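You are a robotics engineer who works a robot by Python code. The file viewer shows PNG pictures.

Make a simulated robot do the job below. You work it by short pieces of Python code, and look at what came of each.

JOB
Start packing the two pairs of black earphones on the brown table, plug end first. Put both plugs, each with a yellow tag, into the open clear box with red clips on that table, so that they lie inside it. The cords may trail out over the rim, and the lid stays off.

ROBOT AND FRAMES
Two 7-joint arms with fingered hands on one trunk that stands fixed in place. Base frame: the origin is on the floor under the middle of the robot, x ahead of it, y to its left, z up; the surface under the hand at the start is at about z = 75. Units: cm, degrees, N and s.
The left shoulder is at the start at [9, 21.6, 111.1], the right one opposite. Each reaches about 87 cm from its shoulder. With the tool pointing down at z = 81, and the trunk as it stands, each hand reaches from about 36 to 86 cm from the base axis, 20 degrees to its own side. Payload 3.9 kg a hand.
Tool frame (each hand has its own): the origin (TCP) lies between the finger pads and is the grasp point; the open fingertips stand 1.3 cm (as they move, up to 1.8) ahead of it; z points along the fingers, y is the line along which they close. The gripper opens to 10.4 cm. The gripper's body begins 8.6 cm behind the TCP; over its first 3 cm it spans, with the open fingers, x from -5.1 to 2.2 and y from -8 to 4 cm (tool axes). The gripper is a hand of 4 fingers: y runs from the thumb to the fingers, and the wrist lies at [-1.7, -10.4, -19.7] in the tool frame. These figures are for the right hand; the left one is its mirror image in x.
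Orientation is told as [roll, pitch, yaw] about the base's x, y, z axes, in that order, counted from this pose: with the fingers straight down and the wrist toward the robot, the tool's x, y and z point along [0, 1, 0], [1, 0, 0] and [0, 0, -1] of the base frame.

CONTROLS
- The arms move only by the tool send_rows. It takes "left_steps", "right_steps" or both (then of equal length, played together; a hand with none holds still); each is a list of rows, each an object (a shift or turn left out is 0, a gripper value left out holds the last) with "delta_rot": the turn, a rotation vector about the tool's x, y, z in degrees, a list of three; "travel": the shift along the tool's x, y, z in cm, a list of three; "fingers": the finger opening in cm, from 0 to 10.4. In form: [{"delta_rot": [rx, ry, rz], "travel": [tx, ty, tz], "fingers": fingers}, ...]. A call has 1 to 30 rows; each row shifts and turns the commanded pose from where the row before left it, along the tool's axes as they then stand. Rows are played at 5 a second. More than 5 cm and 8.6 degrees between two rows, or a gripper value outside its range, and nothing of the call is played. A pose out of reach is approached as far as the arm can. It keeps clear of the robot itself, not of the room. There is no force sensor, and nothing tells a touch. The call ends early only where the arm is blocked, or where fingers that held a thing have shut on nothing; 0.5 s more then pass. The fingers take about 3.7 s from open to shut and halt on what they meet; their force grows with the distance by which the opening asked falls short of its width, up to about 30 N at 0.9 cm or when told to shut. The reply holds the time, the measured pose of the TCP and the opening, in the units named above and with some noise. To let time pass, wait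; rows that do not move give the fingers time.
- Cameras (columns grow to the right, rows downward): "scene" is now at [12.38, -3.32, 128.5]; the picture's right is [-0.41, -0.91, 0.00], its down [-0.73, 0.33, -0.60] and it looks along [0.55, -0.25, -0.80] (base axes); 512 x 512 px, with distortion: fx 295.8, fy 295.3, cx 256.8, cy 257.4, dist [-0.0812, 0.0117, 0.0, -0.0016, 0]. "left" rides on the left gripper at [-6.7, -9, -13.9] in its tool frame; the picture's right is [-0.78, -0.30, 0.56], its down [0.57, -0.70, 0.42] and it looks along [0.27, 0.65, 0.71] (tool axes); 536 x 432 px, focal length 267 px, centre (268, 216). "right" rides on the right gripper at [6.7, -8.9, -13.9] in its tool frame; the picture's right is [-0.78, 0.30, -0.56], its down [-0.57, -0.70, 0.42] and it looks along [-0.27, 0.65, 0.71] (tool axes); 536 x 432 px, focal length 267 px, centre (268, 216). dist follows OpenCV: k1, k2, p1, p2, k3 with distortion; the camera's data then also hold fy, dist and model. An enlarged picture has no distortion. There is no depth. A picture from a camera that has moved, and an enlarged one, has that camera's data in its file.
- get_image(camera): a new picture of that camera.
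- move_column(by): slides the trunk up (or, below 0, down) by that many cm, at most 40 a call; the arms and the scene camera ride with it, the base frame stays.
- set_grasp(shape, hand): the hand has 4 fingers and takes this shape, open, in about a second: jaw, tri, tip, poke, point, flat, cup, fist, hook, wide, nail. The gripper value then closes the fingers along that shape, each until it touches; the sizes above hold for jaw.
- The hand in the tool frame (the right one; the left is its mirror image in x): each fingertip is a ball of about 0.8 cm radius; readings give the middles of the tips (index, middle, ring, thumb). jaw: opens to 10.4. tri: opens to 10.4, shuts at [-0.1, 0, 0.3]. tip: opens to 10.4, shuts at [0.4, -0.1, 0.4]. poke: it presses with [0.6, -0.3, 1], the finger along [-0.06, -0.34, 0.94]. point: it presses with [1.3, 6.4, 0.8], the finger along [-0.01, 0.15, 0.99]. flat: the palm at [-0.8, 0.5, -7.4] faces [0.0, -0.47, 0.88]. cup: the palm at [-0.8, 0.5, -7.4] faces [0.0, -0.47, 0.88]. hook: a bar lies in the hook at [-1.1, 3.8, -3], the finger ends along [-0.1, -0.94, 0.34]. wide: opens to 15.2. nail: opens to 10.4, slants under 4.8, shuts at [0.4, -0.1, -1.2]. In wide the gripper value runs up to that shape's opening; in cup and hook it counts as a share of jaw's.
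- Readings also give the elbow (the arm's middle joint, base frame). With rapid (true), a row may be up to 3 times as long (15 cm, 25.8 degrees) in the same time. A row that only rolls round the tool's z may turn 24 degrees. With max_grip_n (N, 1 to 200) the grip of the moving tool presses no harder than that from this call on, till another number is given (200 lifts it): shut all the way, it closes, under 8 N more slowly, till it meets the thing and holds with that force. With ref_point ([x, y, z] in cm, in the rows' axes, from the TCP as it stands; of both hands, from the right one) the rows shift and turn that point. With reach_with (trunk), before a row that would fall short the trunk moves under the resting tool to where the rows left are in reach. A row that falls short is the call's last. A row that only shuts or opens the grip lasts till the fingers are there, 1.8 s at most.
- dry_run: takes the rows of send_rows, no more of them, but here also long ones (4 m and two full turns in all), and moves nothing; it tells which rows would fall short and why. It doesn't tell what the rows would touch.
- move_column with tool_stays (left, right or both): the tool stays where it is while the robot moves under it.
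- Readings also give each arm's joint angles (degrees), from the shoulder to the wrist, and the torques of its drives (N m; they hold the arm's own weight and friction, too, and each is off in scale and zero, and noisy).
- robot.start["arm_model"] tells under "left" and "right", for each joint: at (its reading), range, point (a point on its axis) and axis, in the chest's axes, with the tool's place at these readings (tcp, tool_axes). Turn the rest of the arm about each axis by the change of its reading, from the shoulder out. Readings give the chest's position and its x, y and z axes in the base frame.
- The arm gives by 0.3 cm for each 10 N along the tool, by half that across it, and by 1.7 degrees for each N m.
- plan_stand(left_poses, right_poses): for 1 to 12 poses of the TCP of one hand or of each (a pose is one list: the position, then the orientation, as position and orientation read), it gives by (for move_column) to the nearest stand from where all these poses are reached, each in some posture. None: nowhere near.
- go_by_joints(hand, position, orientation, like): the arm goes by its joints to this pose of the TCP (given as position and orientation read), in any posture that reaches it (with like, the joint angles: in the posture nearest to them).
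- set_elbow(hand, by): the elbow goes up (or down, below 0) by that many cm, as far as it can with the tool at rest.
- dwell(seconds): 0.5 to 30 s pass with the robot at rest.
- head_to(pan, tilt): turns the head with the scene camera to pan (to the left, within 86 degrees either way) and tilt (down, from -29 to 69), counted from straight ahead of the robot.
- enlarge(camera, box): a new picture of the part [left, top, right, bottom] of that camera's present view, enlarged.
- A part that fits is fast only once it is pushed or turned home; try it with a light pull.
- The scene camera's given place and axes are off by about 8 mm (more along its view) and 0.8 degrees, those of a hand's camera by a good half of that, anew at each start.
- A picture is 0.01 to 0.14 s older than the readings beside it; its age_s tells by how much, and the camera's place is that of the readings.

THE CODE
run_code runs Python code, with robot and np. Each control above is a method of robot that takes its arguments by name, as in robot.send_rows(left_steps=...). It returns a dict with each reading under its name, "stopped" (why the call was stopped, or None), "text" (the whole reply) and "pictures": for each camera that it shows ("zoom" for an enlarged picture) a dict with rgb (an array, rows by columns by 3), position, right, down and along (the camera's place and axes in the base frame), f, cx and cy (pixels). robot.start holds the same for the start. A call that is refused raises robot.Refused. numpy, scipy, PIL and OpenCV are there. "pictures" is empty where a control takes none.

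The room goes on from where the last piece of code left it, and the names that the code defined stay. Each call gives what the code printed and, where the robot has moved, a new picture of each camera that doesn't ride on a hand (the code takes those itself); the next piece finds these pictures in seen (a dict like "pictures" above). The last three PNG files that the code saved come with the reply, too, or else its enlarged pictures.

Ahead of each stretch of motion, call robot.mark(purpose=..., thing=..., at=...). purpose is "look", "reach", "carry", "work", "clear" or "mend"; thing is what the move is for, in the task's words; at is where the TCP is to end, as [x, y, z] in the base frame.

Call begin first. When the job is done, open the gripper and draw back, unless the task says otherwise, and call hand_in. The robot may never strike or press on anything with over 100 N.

Request:
begin()

```text
The code runs in /workdir/runs/start0.
time: 0.0
left_position: [60.71, -2.14, 109.57]
left_orientation: [0.0, 0.1, 0.0]
left_opening: 10.39
left_shape: jaw
left_fingertips: [[-1.26, 5.89, 0.3], [1.08, 6.02, 0.34], [3.49, 5.93, 0.01], [0.05, -6.05, 0.09]]
left_joint angles: [98.4, 41.4, -58.2, 77.1, -110.9, 90.8, -126.1]
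left_joint torques: [15.67, 4.71, 8.23, -2.42, 0.17, -0.77, -0.09]
left_elbow: [35.83, 29.29, 119.21]
right_position: [47.21, -38.01, 110.02]
right_orientation: [0.1, 0.0, 0.2]
right_opening: 10.4
right_shape: jaw
right_fingertips: [[1.22, 5.92, 0.34], [-1.08, 6.0, 0.38], [-3.47, 5.89, 0.02], [0.04, -5.96, 0.13]]
right_joint angles: [5.2, 86.8, 31.4, 124.4, 86.7, -91.4, 33.9]
right_joint torques: [8.04, 10.14, 7.72, -1.96, -0.96, 0.58, 0.02]
right_elbow: [10.58, -51.36, 109.26]
trunk travel left (down, up): [-54.2, 39.8]
chest position: [0.15, -0.0, 108.85]
chest axes: [[1.0, 0.0002, -0.0002], [-0.0002, 1.0, 0.0001], [0.0002, -0.0001, 1.0]]
head pan, tilt: [-24.2, 52.8]
at 0 s; pictures: scene
```

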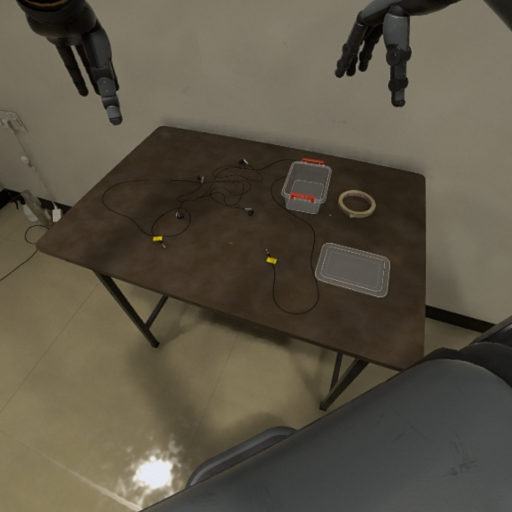

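```python
from PIL import Image
import json
print({k:v for k,v in robot.start.items() if k not in ('pictures','text')})
sc=robot.start['pictures']['scene']; print({k:v for k,v in sc.items() if k!='rgb'})
def sv(p,n):
    Image.fromarray(p['rgb']).save(n)
Z={}
for n,b in dict(all=[85,110,405,330],p1=[125,205,195,275],p2=[235,225,305,295]).items():
    r=robot.enlarge(camera='scene',box=b); Z[n]=r['pictures']['zoom']; sv(Z[n],n+'.png'); print({k:v for k,v in Z[n].items() if k!='rgb'},Z[n]['rgb'].shape)
```

```text
{'stopped': None, 'time': 0.0, 'left_position': [60.71, -2.14, 109.57], 'left_orientation': [0.0, 0.1, 0.0], 'left_opening': 10.39, 'left_shape': 'jaw', 'left_fingertips': [[-1.26, 5.89, 0.3], [1.08, 6.02, 0.34], [3.49, 5.93, 0.01], [0.05, -6.05, 0.09]], 'left_joint angles': [98.4, 41.4, -58.2, 77.1, -110.9, 90.8, -126.1], 'left_joint torques': [15.67, 4.71, 8.23, -2.42, 0.17, -0.77, -0.09], 'left_elbow': [35.83, 29.29, 119.21], 'right_position': [47.21, -38.01, 110.02], 'right_orientation': [0.1, 0.0, 0.2], 'right_opening': 10.4, 'right_shape': 'jaw', 'right_fingertips': [[1.22, 5.92, 0.34], [-1.08, 6.0, 0.38], [-3.47, 5.89, 0.02], [0.04, -5.96, 0.13]], 'right_joint angles': [5.2, 86.8, 31.4, 124.4, 86.7, -91.4, 33.9], 'right_joint torques': [8.04, 10.14, 7.72, -1.96, -0.96, 0.58, 0.02], 'right_elbow': [10.58, -51.36, 109.26], 'trunk travel left (down, up)': [-54.2, 39.8], 'chest position': [0.15, -0.0, 108.85], 'chest axes': [[1.0, 0.0002, -0.0002], [-0.0002, 1.0, 0.0001], [0.0002, -0.0001, 1.0]], 'head pan, tilt': [-24.2, 52.8], 'arm_model': {'left': {'at': [98.4, 41.43, -58.19, 77.15, -110.87, 90.79, -126.08], 'range': [[-66.0, 170.0], [-23.0, 147.0], [-147.0, 147.0], [2.0, 144.0], [-164.0, 164.0], [-115.0, 115.0], [-172.0, 172.0]], 'point': [[6.98, 15.37, 0.01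], [9.01, 21.62, 2.25], [16.84, 24.69, 4.41], [35.89, 29.12, 10.39], [43.38, 21.93, 14.89], [50.11, -0.42, 20.37], [53.42, -0.42, 15.97]], 'axis': [[0.0001, -0.9554, -0.2954], [-0.1463, -0.2922, 0.9451], [-0.902, -0.3529, -0.2487], [0.3384, -0.2202, -0.9149], [-0.462, 0.8081, -0.3654], [0.6454, 0.589, 0.4864], [-0.6019, 0.0, 0.7986]], 'slides': [False, False, False, False, False, False, False], 'tcp': [60.56, -2.1, 0.71], 'tool_axes': [[-0.0001, 1.0, -0.0001], [1.0, 0.0001, 0.0001], [0.0001, -0.0001, -1.0]]}, 'right': {'at': [5.21, 86.83, 31.37, 124.39, 86.7, -91.41, 33.92], 'range': [[-66.0, 170.0], [-23.0, 147.0], [-147.0, 147.0], [2.0, 144.0], [-164.0, 164.0], [-115.0, 115.0], [-172.0, 172.0]], 'point': [[6.98, -15.34, 0.01], [7.17, -22.29, 0.02], [7.44, -30.95, -0.45], [10.48, -51.17, 0.23], [18.97, -47.54, 6.75], [36.72, -39.7, 20.84], [40.03, -39.7, 16.45]], 'axis': [[-0.0001, -0.9553, 0.2956], [-0.9959, -0.0268, -0.0868], [0.0316, -0.9981, -0.0538], [-0.5912, -0.062, 0.8041], [0.6472, 0.5585, 0.5189], [0.4464, -0.8294, 0.3359], [0.6018, 0.0005, -0.7986]], 'slides': [False, False, False, False, False, False, False], 'tcp': [47.16, -38.02, 1.19], 'tool_axes': [[-0.0009, 1.0, -0.0001], [1.0, 0.0009, 0.0], [0.0, -0.0001, -1.0]]}}}
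{'position': array([ 12.38,  -3.32, 128.5 ]), 'right': array([-0.4092, -0.9125,  0.    ]), 'down': array([-0.7268,  0.326 , -0.6045]), 'along': array([ 0.5516, -0.2473, -0.7966]), 'f': 295.8, 'cx': 256.8, 'cy': 257.4, 'fy': 295.3, 'dist': array([-0.0812,  0.0117,  0.    , -0.0016,  0.    ]), 'model': 'radial', 'age_s': 0.043}
{'position': array([ 12.38,  -3.32, 128.5 ]), 'right': array([-0.4092, -0.9125,  0.    ]), 'down': array([-0.7268,  0.326 , -0.6045]), 'along': array([ 0.5516, -0.2473, -0.7966]), 'f': 452.5, 'cx': 274.6, 'cy': 316.9, 'age_s': 0.043} (512, 512, 3)
{'position': array([ 12.38,  -3.32, 128.5 ]), 'right': array([-0.4092, -0.9125,  0.    ]), 'down': array([-0.7268,  0.326 , -0.6045]), 'along': array([ 0.5516, -0.2473, -0.7966]), 'f': 2105.4, 'cx': 953.2, 'cy': 382.5, 'age_s': 0.043} (512, 512, 3)
{'position': array([ 12.38,  -3.32, 128.5 ]), 'right': array([-0.4092, -0.9125,  0.    ]), 'down': array([-0.7268,  0.326 , -0.6045]), 'along': array([ 0.5516, -0.2473, -0.7966]), 'f': 2151.7, 'cx': 159.1, 'cy': 236.7, 'age_s': 0.043} (512, 512, 3)
at 0 s; pictures: all.png, p1.png, p2.png
```

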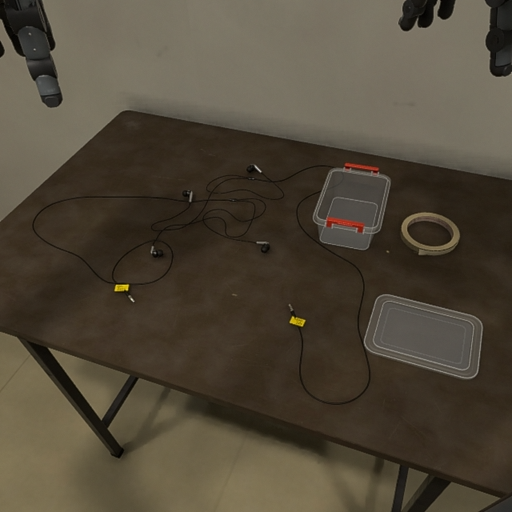

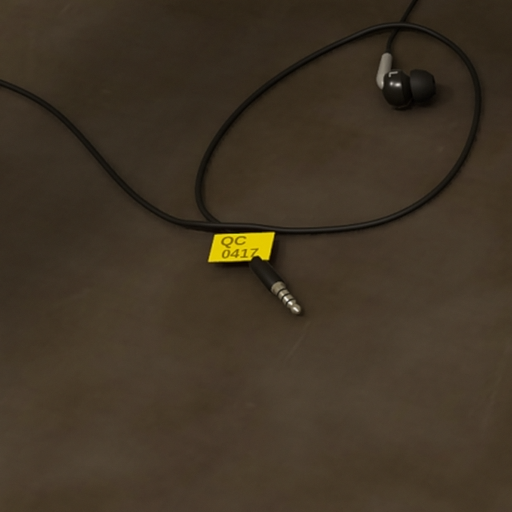

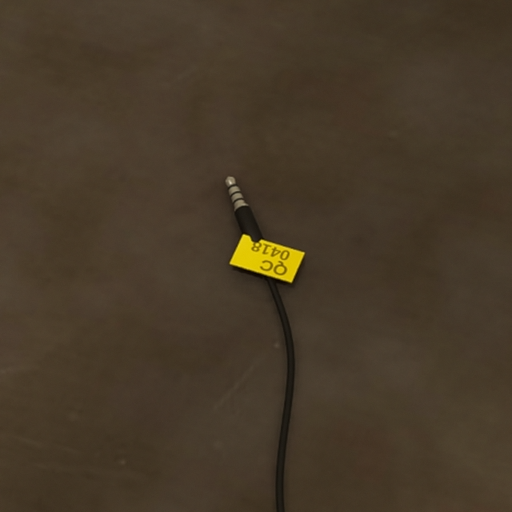

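```python
P={}
for c in ('left','right'):
    P[c]=robot.get_image(camera=c)['pictures'][c]; sv(P[c],c+'.png'); print({k:v for k,v in P[c].items() if k!='rgb'})
Z['box']=robot.enlarge(camera='scene',box=[265,145,345,225])['pictures']['zoom']; sv(Z['box'],'box.png')
import cv2
def ray(p,u,v):
    if 'dist' in p and p.get('dist') is not None:
        K=np.array([[p['f'],0,p['cx']],[0,p.get('fy',p['f']),p['cy']],[0,0,1]])
        x,y=cv2.undistortPoints(np.array([[[u,v]]],float),K,np.array(p['dist'],float))[0,0]
    else:
        x=(u-p['cx'])/p['f']; y=(v-p['cy'])/p.get('fy',p['f'])
    d=np.array(p['along'])+x*np.array(p['right'])+y*np.array(p['down'])
    return np.array(p['position'],float), d/np.linalg.norm(d)
def onz(p,u,v,z=75):
    o,d=ray(p,u,v); return o+d*(z-o[2])/d[2]
def tri(*obs):
    A=np.zeros((3,3));b=np.zeros(3);R=[]
    for p,u,v in obs:
        o,d=ray(p,u,v);M=np.eye(3)-np.outer(d,d);A+=M;b+=M@o;R.append((o,M))
    X=np.linalg.solve(A,b); return X,[round(float(np.linalg.norm(M@(X-o))),2) for o,M in R]
def proj(p,X):
    d=np.array(X)-p['position']; z=d@p['along']; return p['cx']+p['f']*(d@p['right'])/z, p['cy']+p.get('fy',p['f'])*(d@p['down'])/z
np.set_printoptions(precision=2,suppress=True)
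for n,pts in dict(p1=[(298,311),(277,287),(256,260),(242,247),(215,222)],p2=[(229,179),(241,207),(256,241),(268,260),(272,281)]).items():
    for q in pts: print(n,q,onz(Z[n],*q,75.3))
```

```text
{'position': array([ 51.66,  -8.9 , 123.53]), 'right': array([-0.2966, -0.7756, -0.5572]), 'down': array([-0.7011,  0.573 , -0.4244]), 'along': array([ 0.6484,  0.2648, -0.7136]), 'f': 267.0, 'cx': 268.0, 'cy': 216.0, 'age_s': 0.046}
{'position': array([ 38.14, -31.27, 124.01]), 'right': array([ 0.2969, -0.7761,  0.5564]), 'down': array([-0.7004, -0.573 , -0.4255]), 'along': array([ 0.6491, -0.2634, -0.7137]), 'f': 267.0, 'cx': 268.0, 'cy': 216.0, 'age_s': 0.03}
p1 (298, 311) [60.61 -1.57 75.3 ]
p1 (277, 287) [61.9  -1.18 75.3 ]
p1 (256, 260) [63.34 -0.81 75.3 ]
p1 (242, 247) [64.1  -0.51 75.3 ]
p1 (215, 222) [65.58  0.07 75.3 ]
p2 (229, 179) [ 50.41 -22.8   75.3 ]
p2 (241, 207) [ 49.23 -22.66  75.3 ]
p2 (256, 241) [ 47.84 -22.51  75.3 ]
p2 (268, 260) [ 47.02 -22.53  75.3 ]
p2 (272, 281) [ 46.26 -22.29  75.3 ]
at 0 s; pictures: left.png, right.png, box.png
```

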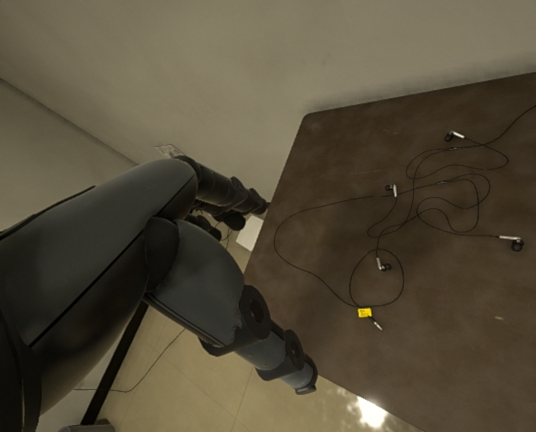

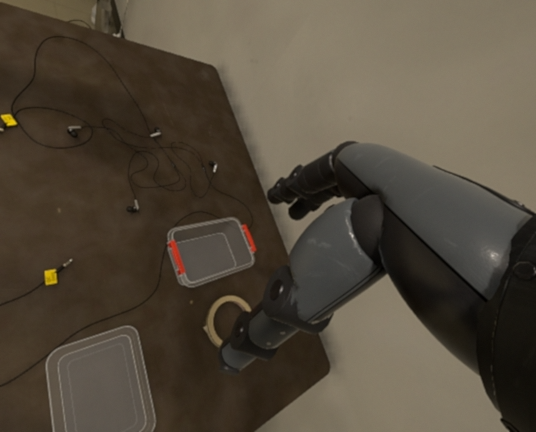

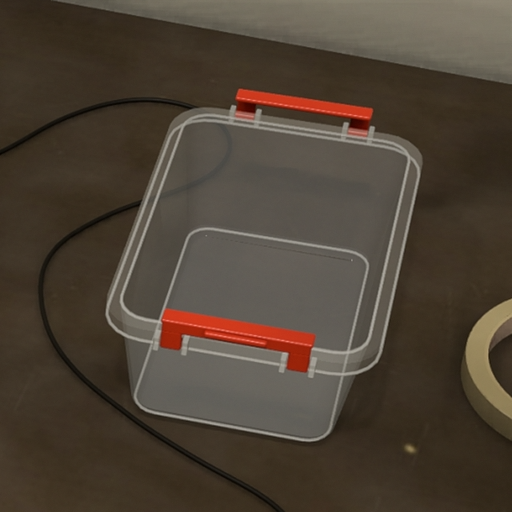

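```python
Z['L1']=robot.enlarge(camera='left',box=[335,275,415,355])['pictures']['zoom']; sv(Z['L1'],'L1.png')
Z['R2']=robot.enlarge(camera='right',box=[20,230,100,310])['pictures']['zoom']; sv(Z['R2'],'R2.png')
Z['Rb']=robot.enlarge(camera='right',box=[150,190,270,310])['pictures']['zoom']; sv(Z['Rb'],'Rb.png')
print([Z[k]['rgb'].shape for k in ('L1','R2','Rb')])
```

```text
[(432, 536, 3), (432, 536, 3), (432, 536, 3)]
at 0 s; pictures: L1.png, R2.png, Rb.png
```

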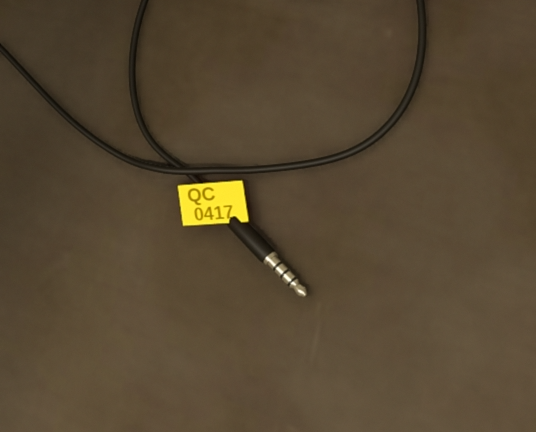

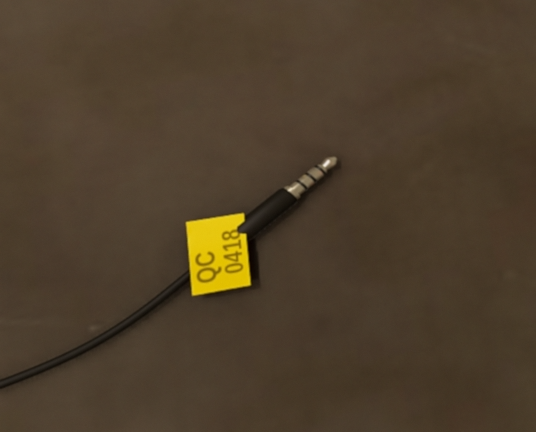

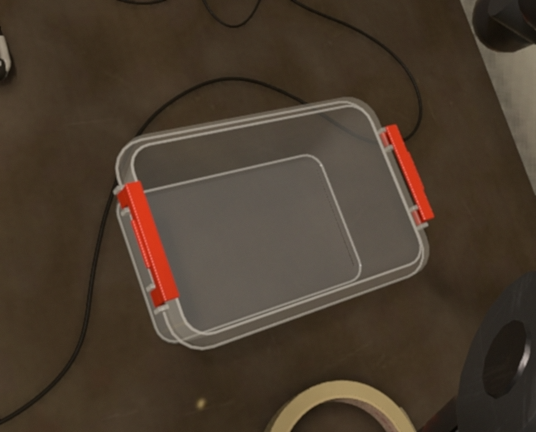

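```python
print('p1 tip',tri((Z['p1'],299,313),(Z['L1'],305,294)))
print('p1 collar',tri((Z['p1'],276,285),(Z['L1'],269,257)))
for a,b in [((214,234),(178,185)),((275,232),(243,180)),((269,260),(248,222)),((208,263),(183,225))]: print(' tag1',tri((Z['p1'],*a),(Z['L1'],*b)))
print('p2 tip',tri((Z['p2'],229,177),(Z['R2'],337,158)))
print('p2 collar',tri((Z['p2'],242,209),(Z['R2'],291,193)))
for a,b in [((243,234),(243,212)),((305,253),(251,286)),((292,282),(192,295)),((230,264),(186,222))]: print(' tag2',tri((Z['p2'],*a),(Z['R2'],*b)))
print('crumb',tri((Z['box'],410,449),(Z['Rb'],201,404)))
for n,a,b in [('far clip L',(238,91),(395,125)),('far clip R',(372,110),(433,216)),('near clip L',(165,312),(139,183)),('near clip R',(314,335),(178,297)),('floor far L',(196,231),(317,157)),('floor far R',(365,256),(358,277)),('rim far L',(183,119),(362,106)),('rim far R',(410,152),(420,258)),('rim near L',(127,312),(136,149))]:
    print(n,tri((Z['box'],*a),(Z['Rb'],*b)))
```

```text
p1 tip (array([61.34, -1.38, 74.46]), [0.18, 0.18])
p1 collar (array([62.64, -1.  , 74.67]), [0.14, 0.14])
 tag1 (array([65.73,  0.39, 74.67]), [0.13, 0.13])
 tag1 (array([64.9 , -1.52, 74.74]), [0.14, 0.14])
 tag1 (array([63.76, -1.02, 74.74]), [0.17, 0.17])
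 tag1 (array([64.63,  0.87, 74.57]), [0.15, 0.15])
p2 tip (array([ 51.  , -22.78,  75.  ]), [0.32, 0.32])
p2 collar (array([ 49.61, -22.56,  75.08]), [0.33, 0.33])
 tag2 (array([ 48.57, -22.08,  75.31]), [0.35, 0.35])
 tag2 (array([ 47.1 , -23.51,  75.31]), [0.33, 0.33])
 tag2 (array([ 46.26, -22.62,  75.35]), [0.36, 0.36])
 tag2 (array([ 47.73, -21.23,  75.25]), [0.36, 0.36])
crumb (array([ 54.2 , -42.35,  75.25]), [0.3, 0.3])
far clip L (array([ 71.18, -43.27,  81.22]), [0.14, 0.14])
far clip R (array([ 67.19, -47.46,  81.6 ]), [0.18, 0.18])
near clip L (array([ 59.5 , -33.35,  81.44]), [0.18, 0.18])
near clip R (array([ 55.61, -37.57,  81.86]), [0.19, 0.19])
floor far L (array([ 70.59, -41.56,  74.76]), [0.24, 0.24])
floor far R (array([ 64.72, -46.8 ,  75.83]), [0.15, 0.15])
rim far L (array([ 72.21, -41.36,  79.64]), [0.07, 0.07])
rim far R (array([ 64.91, -48.02,  80.83]), [0.23, 0.23])
rim near L (array([ 61.16, -32.47,  80.6 ]), [0.37, 0.37])
at 0 s; pictures: none, as the robot has not moved
```

```python
Z['c1']=robot.enlarge(camera='scene',box=[95,130,225,260])['pictures']['zoom']
Z['c2']=robot.enlarge(camera='scene',box=[180,130,310,260])['pictures']['zoom']; sv(Z['c2'],'c2.png')
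Z['c3']=robot.enlarge(camera='scene',box=[245,150,415,320])['pictures']['zoom']
def topview(ps,xr=(25,100),yr=(-65,25),s=12,z=75.1,name='top.png',gain=1.8):
    xs=np.arange(xr[1],xr[0],-1/s); ys=np.arange(yr[1],yr[0],-1/s)
    X,Y=np.meshgrid(xs,ys,indexing='ij'); W=np.stack([X,Y,np.full_like(X,z)],-1)
    out=np.zeros(X.shape+(3,),np.uint8)
    for p in ps:
        u,v=proj(p,W); h,w=p['rgb'].shape[:2]
        m=(u>0)&(u<w-1)&(v>0)&(v<h-1)&(((W-p['position'])@p['along'])>0)
        im=cv2.remap(p['rgb'],u.astype(np.float32),v.astype(np.float32),cv2.INTER_LINEAR)
        out[m]=im[m]
    out=np.clip(out*gain,0,255).astype(np.uint8)
    st=10 if xr[1]-xr[0]>40 else (5 if xr[1]-xr[0]>15 else 1)
    for x in range(int(np.ceil(xr[0]/st))*st,int(xr[1])+1,st):
        r=int((xr[1]-x)*s); cv2.line(out,(0,r),(12,r),(0,255,255),1); cv2.putText(out,str(x),(14,r+4),0,0.45,(0,255,255),1)
        for y in range(int(np.ceil(yr[0]/st))*st,int(yr[1])+1,st):
            cv2.circle(out,(int((yr[1]-y)*s),r),1,(0,255,255),-1)
    for y in range(int(np.ceil(yr[0]/st))*st,int(yr[1])+1,st):
        c=int((yr[1]-y)*s); cv2.putText(out,str(y),(c-10,14),0,0.45,(0,255,255),1)
    Image.fromarray(out).save(name)
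topview([Z['all'],Z['c3'],Z['c1'],Z['c2']])
for nm,pos in (('p1',[63,-1,75]),('p2',[49,-22.6,75]),('box',[63,-40.4,77]),('boxhi',[63,-40.4,88])):
    o=[]
    for yaw in (-75,-40,0,50,83,105,140,170):
        r=robot.plan_stand(right_poses=[pos+[0,0,yaw]])
        o.append((yaw,r.get('by')))
    print(nm,o)
print(r)
```

```text
p1 [(-75, -10.0), (-40, -10.0), (0, 0.0), (50, -10.0), (83, -10.0), (105, None), (140, None), (170, None)]
p2 [(-75, 0.0), (-40, 0.0), (0, 0.0), (50, 0.0), (83, 0.0), (105, 0.0), (140, -10.0), (170, -10.0)]
box [(-75, -10.0), (-40, 0.0), (0, 0.0), (50, -10.0), (83, None), (105, None), (140, None), (170, None)]
boxhi [(-75, 0.0), (-40, 0.0), (0, 0.0), (50, 0.0), (83, None), (105, None), (140, None), (170, None)]
{'stopped': None, 'text': 'by: None', 'by': None, 'pictures': {}}
at 0 s; pictures: scene, c2.png, top.png
```

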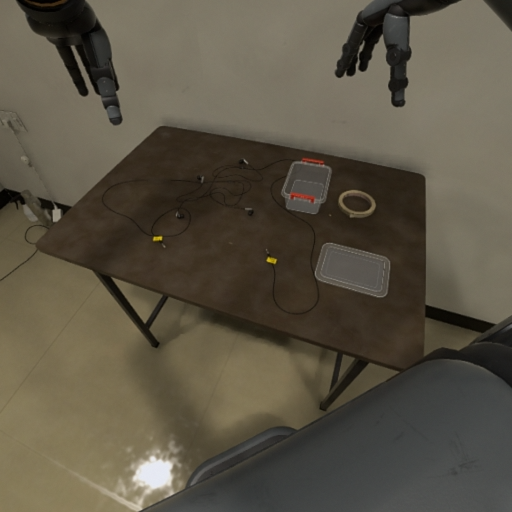

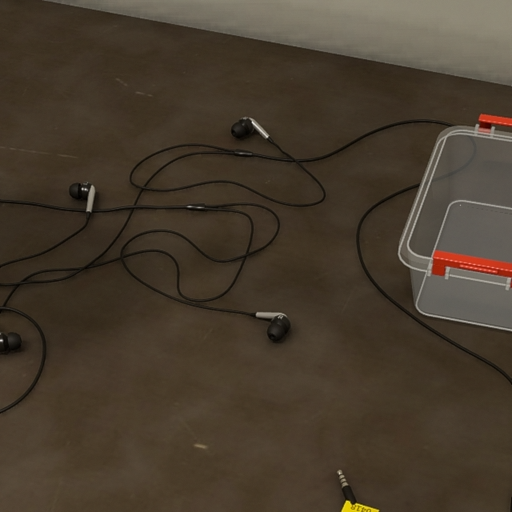

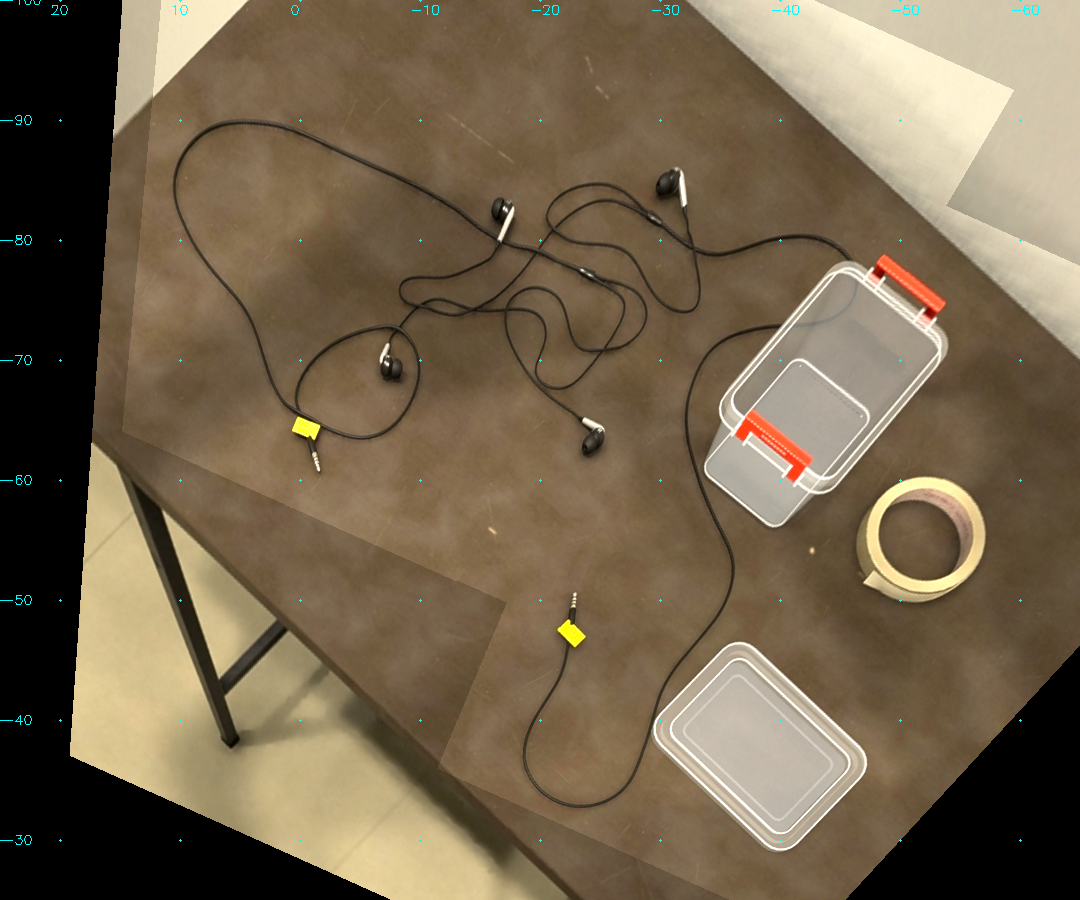

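```python
from scipy.spatial.transform import Rotation as Rot, Slerp
from scipy.optimize import least_squares
R0=np.array([[0,1,0],[1,0,0],[0,0,-1.]]).T
def RR(rpy): return Rot.from_euler('xyz',rpy,degrees=True).as_matrix()@R0
AM=robot.start['arm_model']
def fk(h,q,cz=108.85):
    m=AM[h]; T=np.eye(4); pts=[]
    for i in range(7):
        p=np.array(m['point'][i]);a=np.array(m['axis'][i]);a=a/np.linalg.norm(a)
        pts.append(T[:3,:3]@p+T[:3,3])
        R=Rot.from_rotvec(a*np.radians(q[i]-m['at'][i])).as_matrix()
        S=np.eye(4);S[:3,:3]=R;S[:3,3]=p-R@p;T=T@S
    off=np.array([0.15,0,cz])
    return T[:3,:3]@np.array(m['tcp'])+T[:3,3]+off, T[:3,:3]@np.array(m['tool_axes']).T, np.array(pts)+off
def ik(h,pos,R,q0,cz,w=0.02):
    rg=np.array(AM[h]['range']);mid=rg.mean(1);hw=(rg[:,1]-rg[:,0])/2
    def f(q):
        p,Rq,_=fk(h,q,cz)
        return np.r_[p-pos,20*Rot.from_matrix(Rq@R.T).as_rotvec(),w*10*((q-mid)/hw)**5]
    s=least_squares(f,np.clip(q0,rg[:,0]+.1,rg[:,1]-.1),bounds=(rg[:,0],rg[:,1]),max_nfev=60)
    return s.x,np.linalg.norm(s.fun[:6]),np.min(hw-np.abs(s.x-mid))
q0=np.array(AM['right']['at'])
for dz in (0,-8,-15):
  print('dz',dz)
  for nm,pos,ys in (('p1',[63,-1,74.5],(-75,-60,85,105)),('p2',[49,-22.6,74.5],(85,-95)),('box',[63,-40.4,76],(-40,0,50))):
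    for yaw in ys:
        q,e,m=ik('right',np.array(pos),RR([0,0,yaw]),q0,108.85+dz)
        print(' ',nm,yaw,q.round(0),'err %.2f margin %.0f'%(e,m),'elbow',fk('right',q,108.85+dz)[2][3].round(0))
```

```text
dz 0
  p1 -75 [  88.   11. -102.   61.   78.  -92.  145.] err 0.00 margin 23 elbow [ 38. -16. 107.]
  p1 -60 [ 81.  18. -95.  72.  62. -92. 136.] err 0.00 margin 23 elbow [ 38. -21. 105.]
  p1 85 [ 59.  31. -56.  72.  90. -61. -45.] err 0.00 margin 54 elbow [ 34. -30.  98.]
  p1 105 [ 66.  24. -56.  55. 101. -74. -72.] err 0.00 margin 41 elbow [ 36. -26. 100.]
  p2 85 [ 22.  66. -31. 111.  97. -66. -54.] err 0.00 margin 33 elbow [ 18. -47.  98.]
  p2 -95 [  76.   58.  -97.  116.   72. -100.  172.] err 0.01 margin 0 elbow [ 32. -39. 109.]
  box -40 [ 29.  62. -40.  95.  30. -73.  79.] err 0.00 margin 42 elbow [ 21. -46.  97.]
  box 0 [ 21.  65. -29.  95.  50. -52.  29.] err 0.00 margin 49 elbow [ 18. -47.  98.]
  box 50 [ 34.  60. -25.  73.  93. -66. -49.] err 0.00 margin 49 elbow [ 23. -45.  99.]
dz -8
  p1 -75 [ 103.   15. -110.   69.   95.  -90.  145.] err 0.00 margin 25 elbow [ 37. -16. 108.]
  p1 -60 [ 102.   22. -107.   80.   83.  -86.  138.] err 0.00 margin 29 elbow [ 38. -20. 108.]
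  p1 85 [ 64.  37. -55.  79.  94. -66. -39.] err 0.00 margin 49 elbow [ 35. -32.  94.]
  p1 105 [ 71.  30. -57.  64. 106. -77. -65.] err 0.00 margin 38 elbow [ 37. -28.  96.]
  p2 85 [ 26.  73. -26. 116. 105. -70. -49.] err 0.00 margin 28 elbow [ 18. -49.  94.]
  p2 -95 [ 105.   60. -116.  122.   90.  -91.  171.] err 0.00 margin 1 elbow [ 32. -37. 113.]
  box -40 [ 43.  76. -51. 103.  44. -74.  83.] err 0.00 margin 41 elbow [ 21. -48.  98.]
  box 0 [ 27.  75. -29. 101.  59. -56.  31.] err 0.00 margin 43 elbow [ 18. -49.  95.]
  box 50 [ 38.  68. -27.  78.  99. -69. -44.] err 0.00 margin 46 elbow [ 22. -47.  95.]
dz -15
  p1 -75 [ 115.   17. -114.   71.  105.  -90.  141.] err 0.00 margin 25 elbow [ 36. -15. 106.]
  p1 -60 [ 112.   24. -110.   83.   93.  -86.  135.] err 0.00 margin 29 elbow [ 36. -19. 106.]
  p1 85 [ 71.  40. -54.  81.  99. -69. -36.] err 0.00 margin 46 elbow [ 36. -33.  91.]
  p1 105 [ 77.  34. -57.  66. 111. -80. -61.] err 0.00 margin 35 elbow [ 37. -29.  93.]
  p2 85 [ 31.  77. -22. 117. 112. -75. -45.] err 0.00 margin 27 elbow [ 19. -49.  90.]
  p2 -95 [ 121.   61. -122.  123.  101.  -91.  166.] err 0.00 margin 6 elbow [ 29. -36. 112.]
  box -40 [ 49.  80. -50. 105.  52. -79.  80.] err 0.00 margin 36 elbow [ 21. -48.  94.]
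  box 0 [ 36.  83. -33. 103.  69. -59.  32.] err 0.00 margin 41 elbow [ 18. -49.  93.]
  box 50 [ 45.  74. -30.  79. 104. -73. -40.] err 0.00 margin 42 elbow [ 23. -47.  92.]
at 0 s; pictures: none, as the robot has not moved
```

```python
last=dict(robot.start)
def pose(h,r=None):
    r=r or last; return np.array(r[h+'_position'],float),RR(r[h+'_orientation'])
def rows_from(p,R,pts):
    rows=[]
    for t in pts:
        p2,R2=np.array(t[0],float),t[1]
        row={'travel':[float(x) for x in R.T@(p2-p)],'delta_rot':[float(x) for x in Rot.from_matrix(R.T@R2).as_rotvec(degrees=True)]}
        if len(t)>2 and t[2] is not None: row['fingers']=float(t[2])
        rows.append(row); p,R=p2,R2
    return rows
def dr(pts,h='right'):
    r=robot.dry_run(**{h+'_steps':rows_from(*pose(h),[(a,RR(b)) for a,b in pts])}); print(r['text']); print()
    return r
Y=lambda y:[0,0,y]
dr([([49,-22.6,82],Y(85)),([49,-22.6,74.5],Y(85)),([49,-22.6,86],Y(85)),([63,-40.4,88],Y(50)),([63,-40.4,76],Y(50)),([63,-40.4,88],Y(50)),([63,-1,84],Y(105)),([63,-1,74.5],Y(105))])
dr([([63,-40.4,88],Y(50)),([63,-1,84],Y(95)),([63,-1,74.5],Y(95))])
dr([([63,-40.4,76],Y(-40)),([63,-40.4,88],Y(-40)),([63,-1,84],Y(-75)),([63,-1,74.5],Y(-75))])
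r=dr([([63,-1,84],Y(-75)),([63,-1,74.5],Y(-75))],'left')
```

```text
every row is in reach
right fingertips at the last pose, as now bent (base frame): [[60.4, 4.3, 74.2], [62.6, 5.0, 74.1], [64.9, 5.5, 74.5], [64.6, -6.9, 74.4]]

every row is in reach
right fingertips at the last pose, as now bent (base frame): [[61.4, 4.7, 74.2], [63.6, 5.0, 74.1], [66.0, 5.1, 74.5], [63.6, -7.1, 74.4]]

every row is in reach
right fingertips at the last pose, as now bent (base frame): [[65.7, -6.5, 74.2], [63.5, -7.2, 74.1], [61.2, -7.7, 74.5], [61.5, 4.7, 74.4]]

left hand would fall short: row 1, 2 (row 1: joint 7 at its end (1 is at the shoulder); short by 11.3 cm and 33.0 degrees; another posture of the arm reaches the last pose; with reach_with the robot looks for a place from which the rows are in reach)
left fingertips at the last pose, as now bent (base frame): [[63.3, -7.0, 74.2], [65.5, -6.5, 74.1], [67.9, -5.9, 74.5], [61.4, 4.8, 74.4]]
at 0 s; pictures: scene
```

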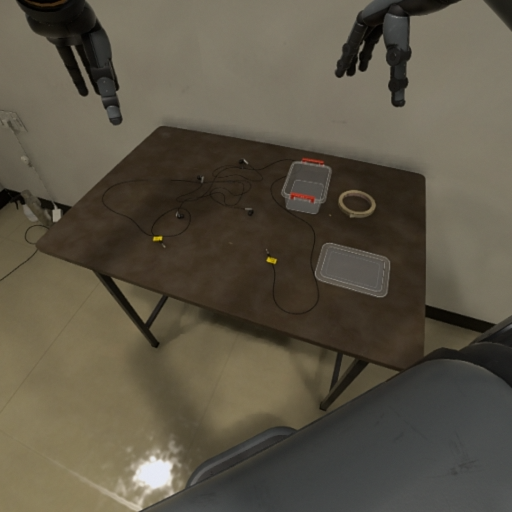

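```python
from scipy.interpolate import PchipInterpolator
def show(r,h='right'):
    print('t',r['time'],'stopped',r['stopped']); 
    for k in ('position','orientation','opening','fingertips','joint angles','joint torques'): print('  ',k,r[h+'_'+k])
def path(p,R,f0,wps,vmax=3.5,wmax=7.0,nmin=2):
    # wps: (pos, R, fingers); smooth, eased
    Ps=[np.array(p,float)]+[np.array(w[0],float) for w in wps]; Rs=[R]+[w[1] for w in wps]
    Fs=[f0]
    for w in wps: Fs.append(Fs[-1] if w[2] is None else w[2])
    usef=any(w[2] is not None for w in wps)
    c=[max(np.linalg.norm(Ps[i+1]-Ps[i])/vmax,np.degrees(Rot.from_matrix(Rs[i].T@Rs[i+1]).magnitude())/wmax,1e-3) for i in range(len(wps))]
    s=np.r_[0,np.cumsum(c)]
    Pi=PchipInterpolator(s,np.array(Ps)); Ri=Slerp(s,Rot.from_matrix(np.array(Rs)))
    n=max(nmin,int(np.ceil(s[-1]))+2)
    while True:
        w=np.minimum(1,np.minimum(np.arange(1,n+1),np.arange(n,0,-1))/3.0); u=np.clip(np.cumsum(w)/w.sum()*s[-1],0,s[-1])
        pts=[(Pi(x),Ri(x).as_matrix(),float(np.interp(x,s,Fs)) if usef else None) for x in u]
        rows=rows_from(Ps[0],R,pts)
        if max(np.linalg.norm(r['travel']) for r in rows)<min(4.9,vmax*1.3) and max(np.linalg.norm(r['delta_rot']) for r in rows)<8.5: return rows
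        n+=1
def go(wps,h='right',vmax=3.5,wmax=7.0,nmin=2,dry=False,**kw):
    global last
    p,R=pose(h); rows=path(p,R,min(10.4,last[h+'_opening']),wps,vmax,wmax,nmin)
    print(len(rows),'rows')
    if dry: print(robot.dry_run(**{h+'_steps':rows[:30]})['text']); return rows
    assert len(rows)<=30
    last=robot.send_rows(**{h+'_steps':rows},**kw); show(last,h); return last
R2=RR([0,0,84]); g2=np.array([49.0,-22.55,75.0])
tcp=g2-R2@np.array([0.4,-0.1,0])+[0,0,4.5]
robot.mark(purpose='reach',thing='plug with yellow tag (nearer earphones)',at=[float(tcp[0]),float(tcp[1]),75.0])
last=robot.set_grasp(shape='nail',hand='right'); show(last)
go([(tcp+[0,-0.5,6],R2,2.0),(tcp,R2,1.7)])
P['a']=robot.get_image(camera='right')['pictures']['right']; sv(P['a'],'a.png')
u,v=proj(P['a'],g2+[0,0,2]); print(u,v)
Z['a']=robot.enlarge(camera='right',box=[int(u-75),int(v-60),int(u+75),int(v+60)])['pictures']['zoom']; sv(Z['a'],'az.png')
Z['as']=robot.enlarge(camera='scene',box=[215,150,345,280])['pictures']['zoom']; sv(Z['as'],'as.png')
```

```text
t 0.9 stopped None
   position [47.19, -38.03, 110.02]
   orientation [0.1, 0.0, 0.1]
   opening 9.81
   fingertips [[1.18, 5.81, 0.31], [-1.08, -0.45, -4.05], [-2.97, -0.68, -5.08], [0.04, -5.96, 0.13]]
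   joint angles [5.2, 86.8, 31.4, 124.4, 86.7, -91.4, 33.9]
   joint torques [7.88, 10.22, 7.76, -1.7, -1.0, 0.57, -0.05]
16 rows
t 4.6 stopped None
   position [49.38, -22.54, 79.54]
   orientation [-0.1, 0.2, 83.8]
   opening 1.75
   fingertips [[0.84, 1.28, -1.32], [-1.1, -0.46, -4.7], [-2.95, -0.64, -5.49], [0.1, -1.73, -1.44]]
   joint angles [19.7, 62.3, -19.7, 113.7, 94.1, -75.6, -48.3]
   joint torques [11.27, 7.86, 8.85, 3.0, -0.18, 0.43, -0.02]
246.02887549561856 278.4238413209425
at 5 s; pictures: scene, a.png, az.png, as.png
```

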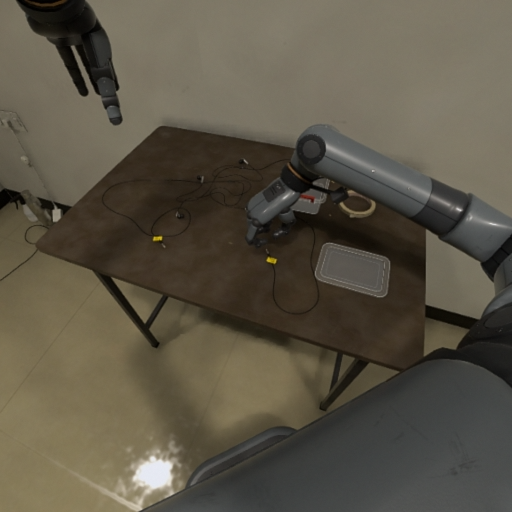

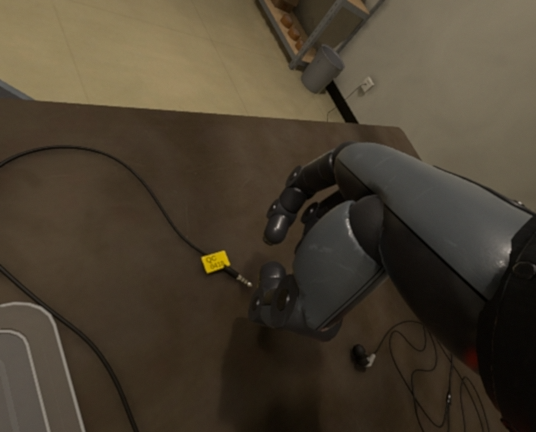

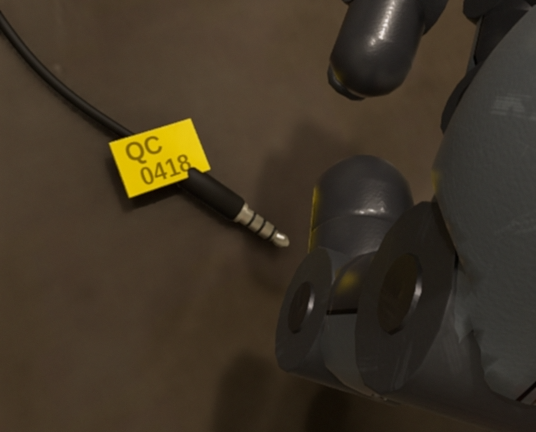

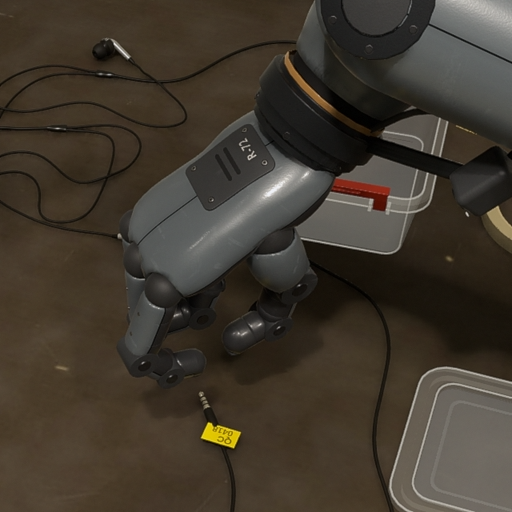

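```python
def tips(r=None,h='right'):
    r=r or last; p,R=pose(h,r); return np.array([p+R@np.array(t) for t in r[h+'_fingertips']])
Ta=tips(); print(Ta); ra=last
def zoomat(cam,X,half,name,base=None,marks=(),gain=1.6):
    p=base or robot.get_image(camera=cam)['pictures'][cam]
    u,v=proj(p,X)
    if 'dist' in p:
        x=(u-p['cx'])/p['f'];y=(v-p['cy'])/p['fy'];r2=x*x+y*y;k=1+p['dist'][0]*r2+p['dist'][1]*r2*r2;u=p['cx']+p['f']*x*k;v=p['cy']+p['fy']*y*k
    H,W=p['rgb'].shape[:2]; hy=half*H/W
    u=np.clip(u,half,W-half);v=np.clip(v,hy,H-hy)
    z=robot.enlarge(camera=cam,box=[int(u-half),int(v-hy),int(u+half),int(v+hy)])['pictures']['zoom']; Z[name]=z
    im=np.clip(z['rgb']*gain,0,255).astype(np.uint8).copy()
    for M,rad in marks:
        a,b=proj(z,M); rr=z['f']*rad/((M-z['position'])@z['along']); print(name,'mark',round(a,1),round(b,1),'r',round(rr,1))
        cv2.circle(im,(int(round(a)),int(round(b))),int(round(rr)),(0,255,0),1); cv2.circle(im,(int(round(a)),int(round(b))),1,(0,255,0),-1)
    Image.fromarray(im).save(name+'.png'); return z
m=(Ta[0]+Ta[3])/2
zoomat('right',m,55,'at',marks=[(Ta[0],.8),(Ta[3],.8)])
zoomat('scene',m,35,'ast',marks=[(Ta[0],.8),(Ta[3],.8)])
zoomat('right',np.array([64,-24.5,75.5]),50,'abud')
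for k in ('at','a','R2'): print({a:b for a,b in Z[k].items() if a!='rgb'})
print('tip',tri((Z['a'],289,244),(Z['R2'],337,158)),tri((Z['a'],289,244),(Z['p2'],229,177)))
for c,a,b in [((211,169),(243,234),(243,212)),((128,197),(305,253),(251,286)),((109,143),(292,282),(192,295)),((191,118),(230,264),(186,222))]: print(' tag2',tri((Z['a'],*c),(Z['R2'],*b)),tri((Z['a'],*c),(Z['p2'],*a)))
```

```text
[[ 48.68 -21.17  80.85]
 [ 50.42 -23.1   84.24]
 [ 52.24 -23.47  85.04]
 [ 49.09 -24.24  80.99]]
at mark 279.6 112.9 r 60.4
at mark 263.7 338.0 r 67.7
ast mark 216.2 280.7 r 27.6
ast mark 305.0 235.5 r 27.2
{'position': array([ 41.63, -30.62,  93.53]), 'right': array([0.8 , 0.21, 0.56]), 'down': array([ 0.5 , -0.76, -0.42]), 'along': array([ 0.33,  0.61, -0.71]), 'f': 1301.1, 'cx': 233.9, 'cy': -13.0, 'age_s': 0.04}
{'position': array([ 41.63, -30.62,  93.53]), 'right': array([0.8 , 0.21, 0.56]), 'down': array([ 0.5 , -0.76, -0.42]), 'along': array([ 0.33,  0.61, -0.71]), 'f': 954.1, 'cx': 346.6, 'cy': -5.5, 'age_s': 0.04}
{'position': array([ 38.14, -31.27, 124.01]), 'right': array([ 0.3 , -0.78,  0.56]), 'down': array([-0.7 , -0.57, -0.43]), 'along': array([ 0.65, -0.26, -0.71]), 'f': 1441.8, 'cx': 1391.2, 'cy': -75.6, 'age_s': 0.03}
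tip (array([ 50.76, -22.38,  75.43]), [0.47, 0.47]) (array([ 49.93, -22.51,  76.18]), [0.07, 0.07])
 tag2 (array([ 48.27, -21.82,  76.04]), [0.44, 0.44]) (array([ 47.66, -21.88,  76.33]), [0.09, 0.09])
 tag2 (array([ 46.69, -23.38,  76.6 ]), [0.44, 0.44]) (array([ 46.21, -23.24,  76.39]), [0.11, 0.11])
 tag2 (array([ 45.9 , -22.57,  76.73]), [0.41, 0.41]) (array([ 45.45, -22.41,  76.35]), [0.13, 0.13])
 tag2 (array([ 47.37, -21.11,  76.37]), [0.43, 0.43]) (array([ 46.86, -21.04,  76.28]), [0.12, 0.12])
at 5 s; pictures: at.png, ast.png, abud.png
```

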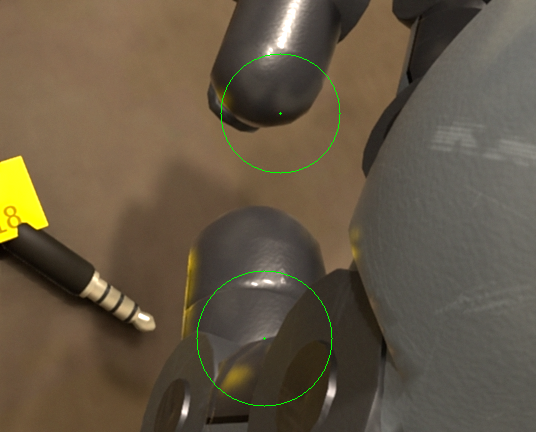

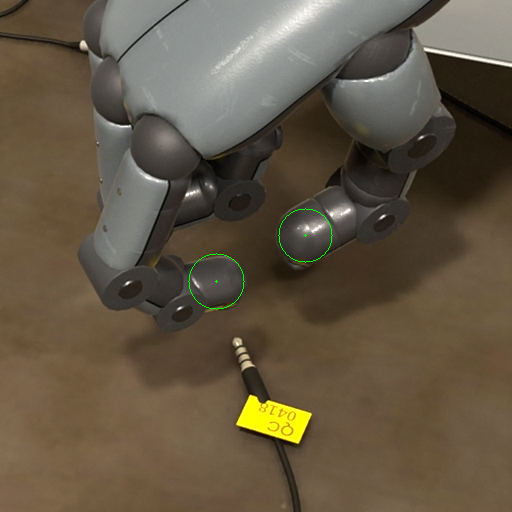

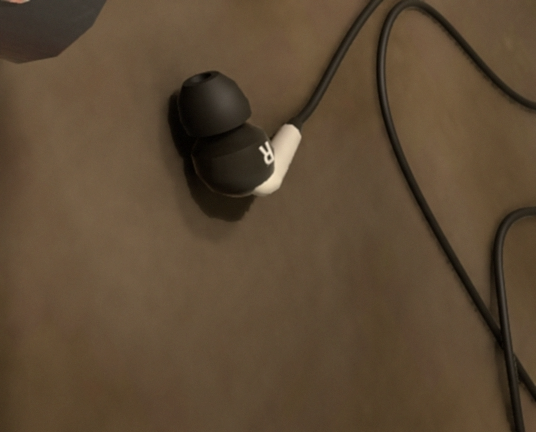

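```python
TL=tips(robot.start,'left')
zoomat('scene',(TL[0]+TL[3])/2,45,'lt_s',marks=[(TL[i],.8) for i in range(4)])
zoomat('left',(TL[0]+TL[3])/2,150,'lt_l',marks=[(TL[i],.8) for i in range(4)])
zoomat('left',np.array([64,-24.5,75.5]),50,'lbud')
```

```text
lt_s mark 263.2 187.3 r 26.1
lt_s mark 183.4 200.6 r 26.4
lt_s mark 94.0 204.0 r 26.9
lt_s mark 272.0 365.6 r 31.0
lt_l mark 240.4 100.5 r 17.9
lt_l mark 201.3 128.8 r 17.3
lt_l mark 159.0 156.6 r 17.0
lt_l mark 314.2 398.2 r 27.8
at 5 s; pictures: lt_s.png, lt_l.png, lbud.png
```

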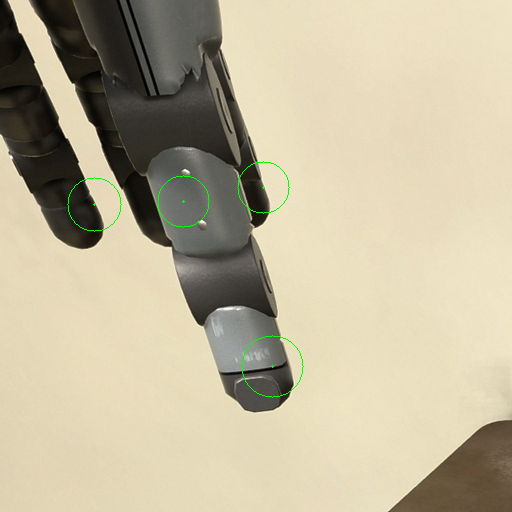

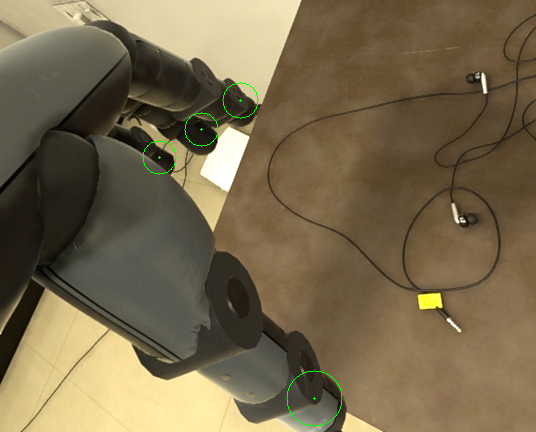

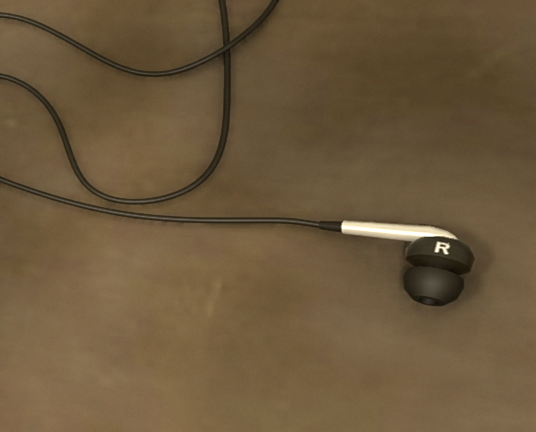

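```python
def corr(p,c):
    B=np.array([p['right'],p['down'],p['along']]).T; B2=B@Rot.from_rotvec(np.radians(c[3:6])).as_matrix()
    q=dict(p); q['position']=np.array(p['position'])+B@c[:3]; q['right'],q['down'],q['along']=B2.T; return q
Z['R0']=P['right'];Z['L0']=P['left'];Z['A0']=P['a']
camof=dict(p1='s',p2='s',box='s',c1='s',c2='s',c3='s',all='s',ast='s',lt_s='s',L1='l',lt_l='l',lbud='l',L0='l',R2='r',Rb='r',R0='r',a='r',at='r',abud='r',A0='r'); camof['as']='s'
known=[(Ta[0],'at',270,72,.06),(Ta[3],'at',256.5,273,.08),(Ta[0],'ast',217,283,.08),(Ta[3],'ast',307,232,.1),
 (TL[2],'lt_s',77,222,.08),(TL[3],'lt_s',256,378,.1),(TL[1],'lt_l',201,137,.12),(TL[0],'lt_l',241,107,.12),(TL[3],'lt_l',317,409,.15)]
feats={
 'p1tip':[('p1',299,313),('L1',305,294)],'p1col':[('p1',276,285),('L1',269,257)],
 't1a':[('p1',214,234),('L1',178,185)],'t1b':[('p1',275,232),('L1',243,180)],'t1c':[('p1',269,260),('L1',248,222)],'t1d':[('p1',208,263),('L1',183,225)],
 'p2tip':[('p2',229,177),('R2',337,158),('a',289,244)],'p2col':[('p2',242,209),('R2',291,193),('a',240,211)],
 't2a':[('a',211,169),('p2',243,234),('R2',243,212)],'t2b':[('a',128,197),('p2',305,253),('R2',251,286)],'t2c':[('a',109,143),('p2',292,282),('R2',192,295)],'t2d':[('a',191,118),('p2',230,264),('R2',186,222)],
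 'crumb':[('box',410,449),('Rb',201,404)],
 'fL':[('box',238,91),('Rb',395,125)],'fR':[('box',372,110),('Rb',433,216)],'nL':[('box',165,312),('Rb',139,183)],'nR':[('box',314,335),('Rb',178,297)],
 'stem':[('abud',292,129),('c2',256.5,315),('lbud',342,227)],
 'cross':[('abud',503,341),('c2',245,256),('lbud',226,47)],
}
def BA(extra=None):
    names=list(feats); X0=[tri(*[(Z[k],u,v) for k,u,v in feats[n]])[0] for n in names]
    def unpack(x): return dict(s=x[:6],l=x[6:12],r=x[12:18]),dict(zip(names,x[18:].reshape(-1,3)))
    def res(x):
        C,X=unpack(x); r=list(C['s']/np.array([.5,.5,.9,.5,.5,.5]))+list(C['l']/np.array([.3,.3,.5,.3,.3,.3]))+list(C['r']/np.array([.3,.3,.5,.3,.3,.3]))
        cz={k:corr(Z[k],C[c]) for k,c in camof.items()}
        def e(Xp,k,u,v,s=None):
            p=cz[k];a,b=proj(p,Xp);d=(Xp-p['position'])@p['along']; s=s or np.hypot(0.05,0.0012*d)
            return [(a-u)*d/p['f']/s,(b-v)*d/p['f']/s]
        for t in known: r+=e(*t)
        for n in names:
            for o in feats[n]: r+=e(X[n],*o)
        r.append((X['p1col'][2]-X['p2col'][2])/.08)
        r+= [(X['fL'][2]-X['fR'][2])/.1,(X['nL'][2]-X['nR'][2])/.1,(X['nL'][2]-X['fL'][2])/.15]
        if extra: r+=extra(C,X)
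        return np.array(r)
    s=least_squares(res,np.r_[np.zeros(18),np.ravel(X0)]); C,X=unpack(s.x)
    cov=np.linalg.inv(s.jac.T@s.jac); sd=np.sqrt(np.diag(cov))[18:].reshape(-1,3)
    print('rms',np.sqrt(np.mean(s.fun**2)),'max',np.abs(s.fun).max(),np.argmax(np.abs(s.fun)));print(C)
    for n,d in zip(names,sd): print(n,X[n],d)
    return C,X
C,X=BA()
```

```text
rms 0.4240785377270533 max 2.1676441551347203 5
{'s': array([ 0.22,  0.18,  0.28,  0.27, -0.32,  1.08]), 'l': array([-0.09, -0.29, -0.14,  0.13,  0.26, -0.06]), 'r': array([ 0.09,  0.55, -0.43, -0.  , -0.06,  0.19])}
p1tip [61.42 -1.66 75.11] [0.18 0.1  0.26]
p1col [62.69 -1.31 75.38] [0.15 0.1  0.16]
t1a [65.74  0.04 75.44] [0.2  0.11 0.28]
t1b [64.93 -1.84 75.45] [0.19 0.1  0.27]
t1c [63.81 -1.32 75.43] [0.19 0.1  0.27]
t1d [64.66  0.53 75.33] [0.19 0.11 0.27]
p2tip [ 50.59 -22.74  75.4 ] [0.08 0.07 0.16]
p2col [ 49.24 -22.53  75.38] [0.07 0.07 0.15]
t2a [ 48.22 -22.04  75.59] [0.07 0.07 0.15]
t2b [ 46.73 -23.45  75.6 ] [0.07 0.07 0.16]
t2c [ 45.93 -22.57  75.61] [0.07 0.07 0.15]
t2d [ 47.38 -21.18  75.6 ] [0.07 0.07 0.15]
crumb [ 53.88 -42.4   75.06] [0.16 0.12 0.29]
fL [ 70.56 -43.35  81.43] [0.22 0.13 0.21]
fR [ 66.85 -47.68  81.42] [0.22 0.15 0.23]
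nL [ 59.07 -33.42  81.53] [0.14 0.08 0.19]
nR [ 55.34 -37.72  81.57] [0.13 0.09 0.19]
stem [ 64.94 -23.57  75.41] [0.15 0.08 0.16]
cross [ 71.05 -25.37  75.1 ] [0.18 0.1  0.17]
at 5 s; pictures: none, as the robot has not moved
```

```python
R2=RR([0,0,79.5]); g2=np.array([48.75,-22.45,0])
t2=g2-R2@np.array([0.45,-0.2,0])
robot.mark(purpose='reach',thing='plug with yellow tag (nearer earphones)',at=[float(t2[0]),float(t2[1]),74.6])
go([(t2+[0,0,76.5],R2,None),(t2+[0,0,75.0],R2,None)],vmax=1.3)
def look(tag,halfr=55,halfs=30,h='right'):
    T=tips(); m=(T[0]+T[3])/2; print('tips',T[0],T[3])
    zoomat('right',m,halfr,tag+'_r'); zoomat('scene',m,halfs,tag+'_s'); camof[tag+'_r']='r'; camof[tag+'_s']='s'
    for k in (tag+'_r',tag+'_s'):
        z=corr(Z[k],C[camof[k]]); print(k,np.array(proj(z,T[0])),np.array(proj(z,T[3])))
look('b')
```

```text
6 rows
t 6.2 stopped None
   position [49.3, -22.3, 74.95]
   orientation [0.1, 0.3, 79.5]
   opening 1.61
   fingertips [[0.85, 1.51, -1.11], [-1.14, -0.28, -4.49], [-2.97, -0.73, -5.36], [0.05, -1.7, -1.27]]
   joint angles [16.4, 60.0, -23.0, 112.4, 88.3, -69.9, -47.2]
   joint torques [10.99, 7.47, 8.5, 3.72, -0.26, 0.5, -0.02]
tips [ 48.74 -20.66  76.05] [ 48.94 -23.96  76.23]
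b_r [269.9   65.96] [255.96 289.57]
b_s [209.7  291.56] [318.93 239.58]
at 6 s; pictures: scene, b_r.png, b_s.png
```

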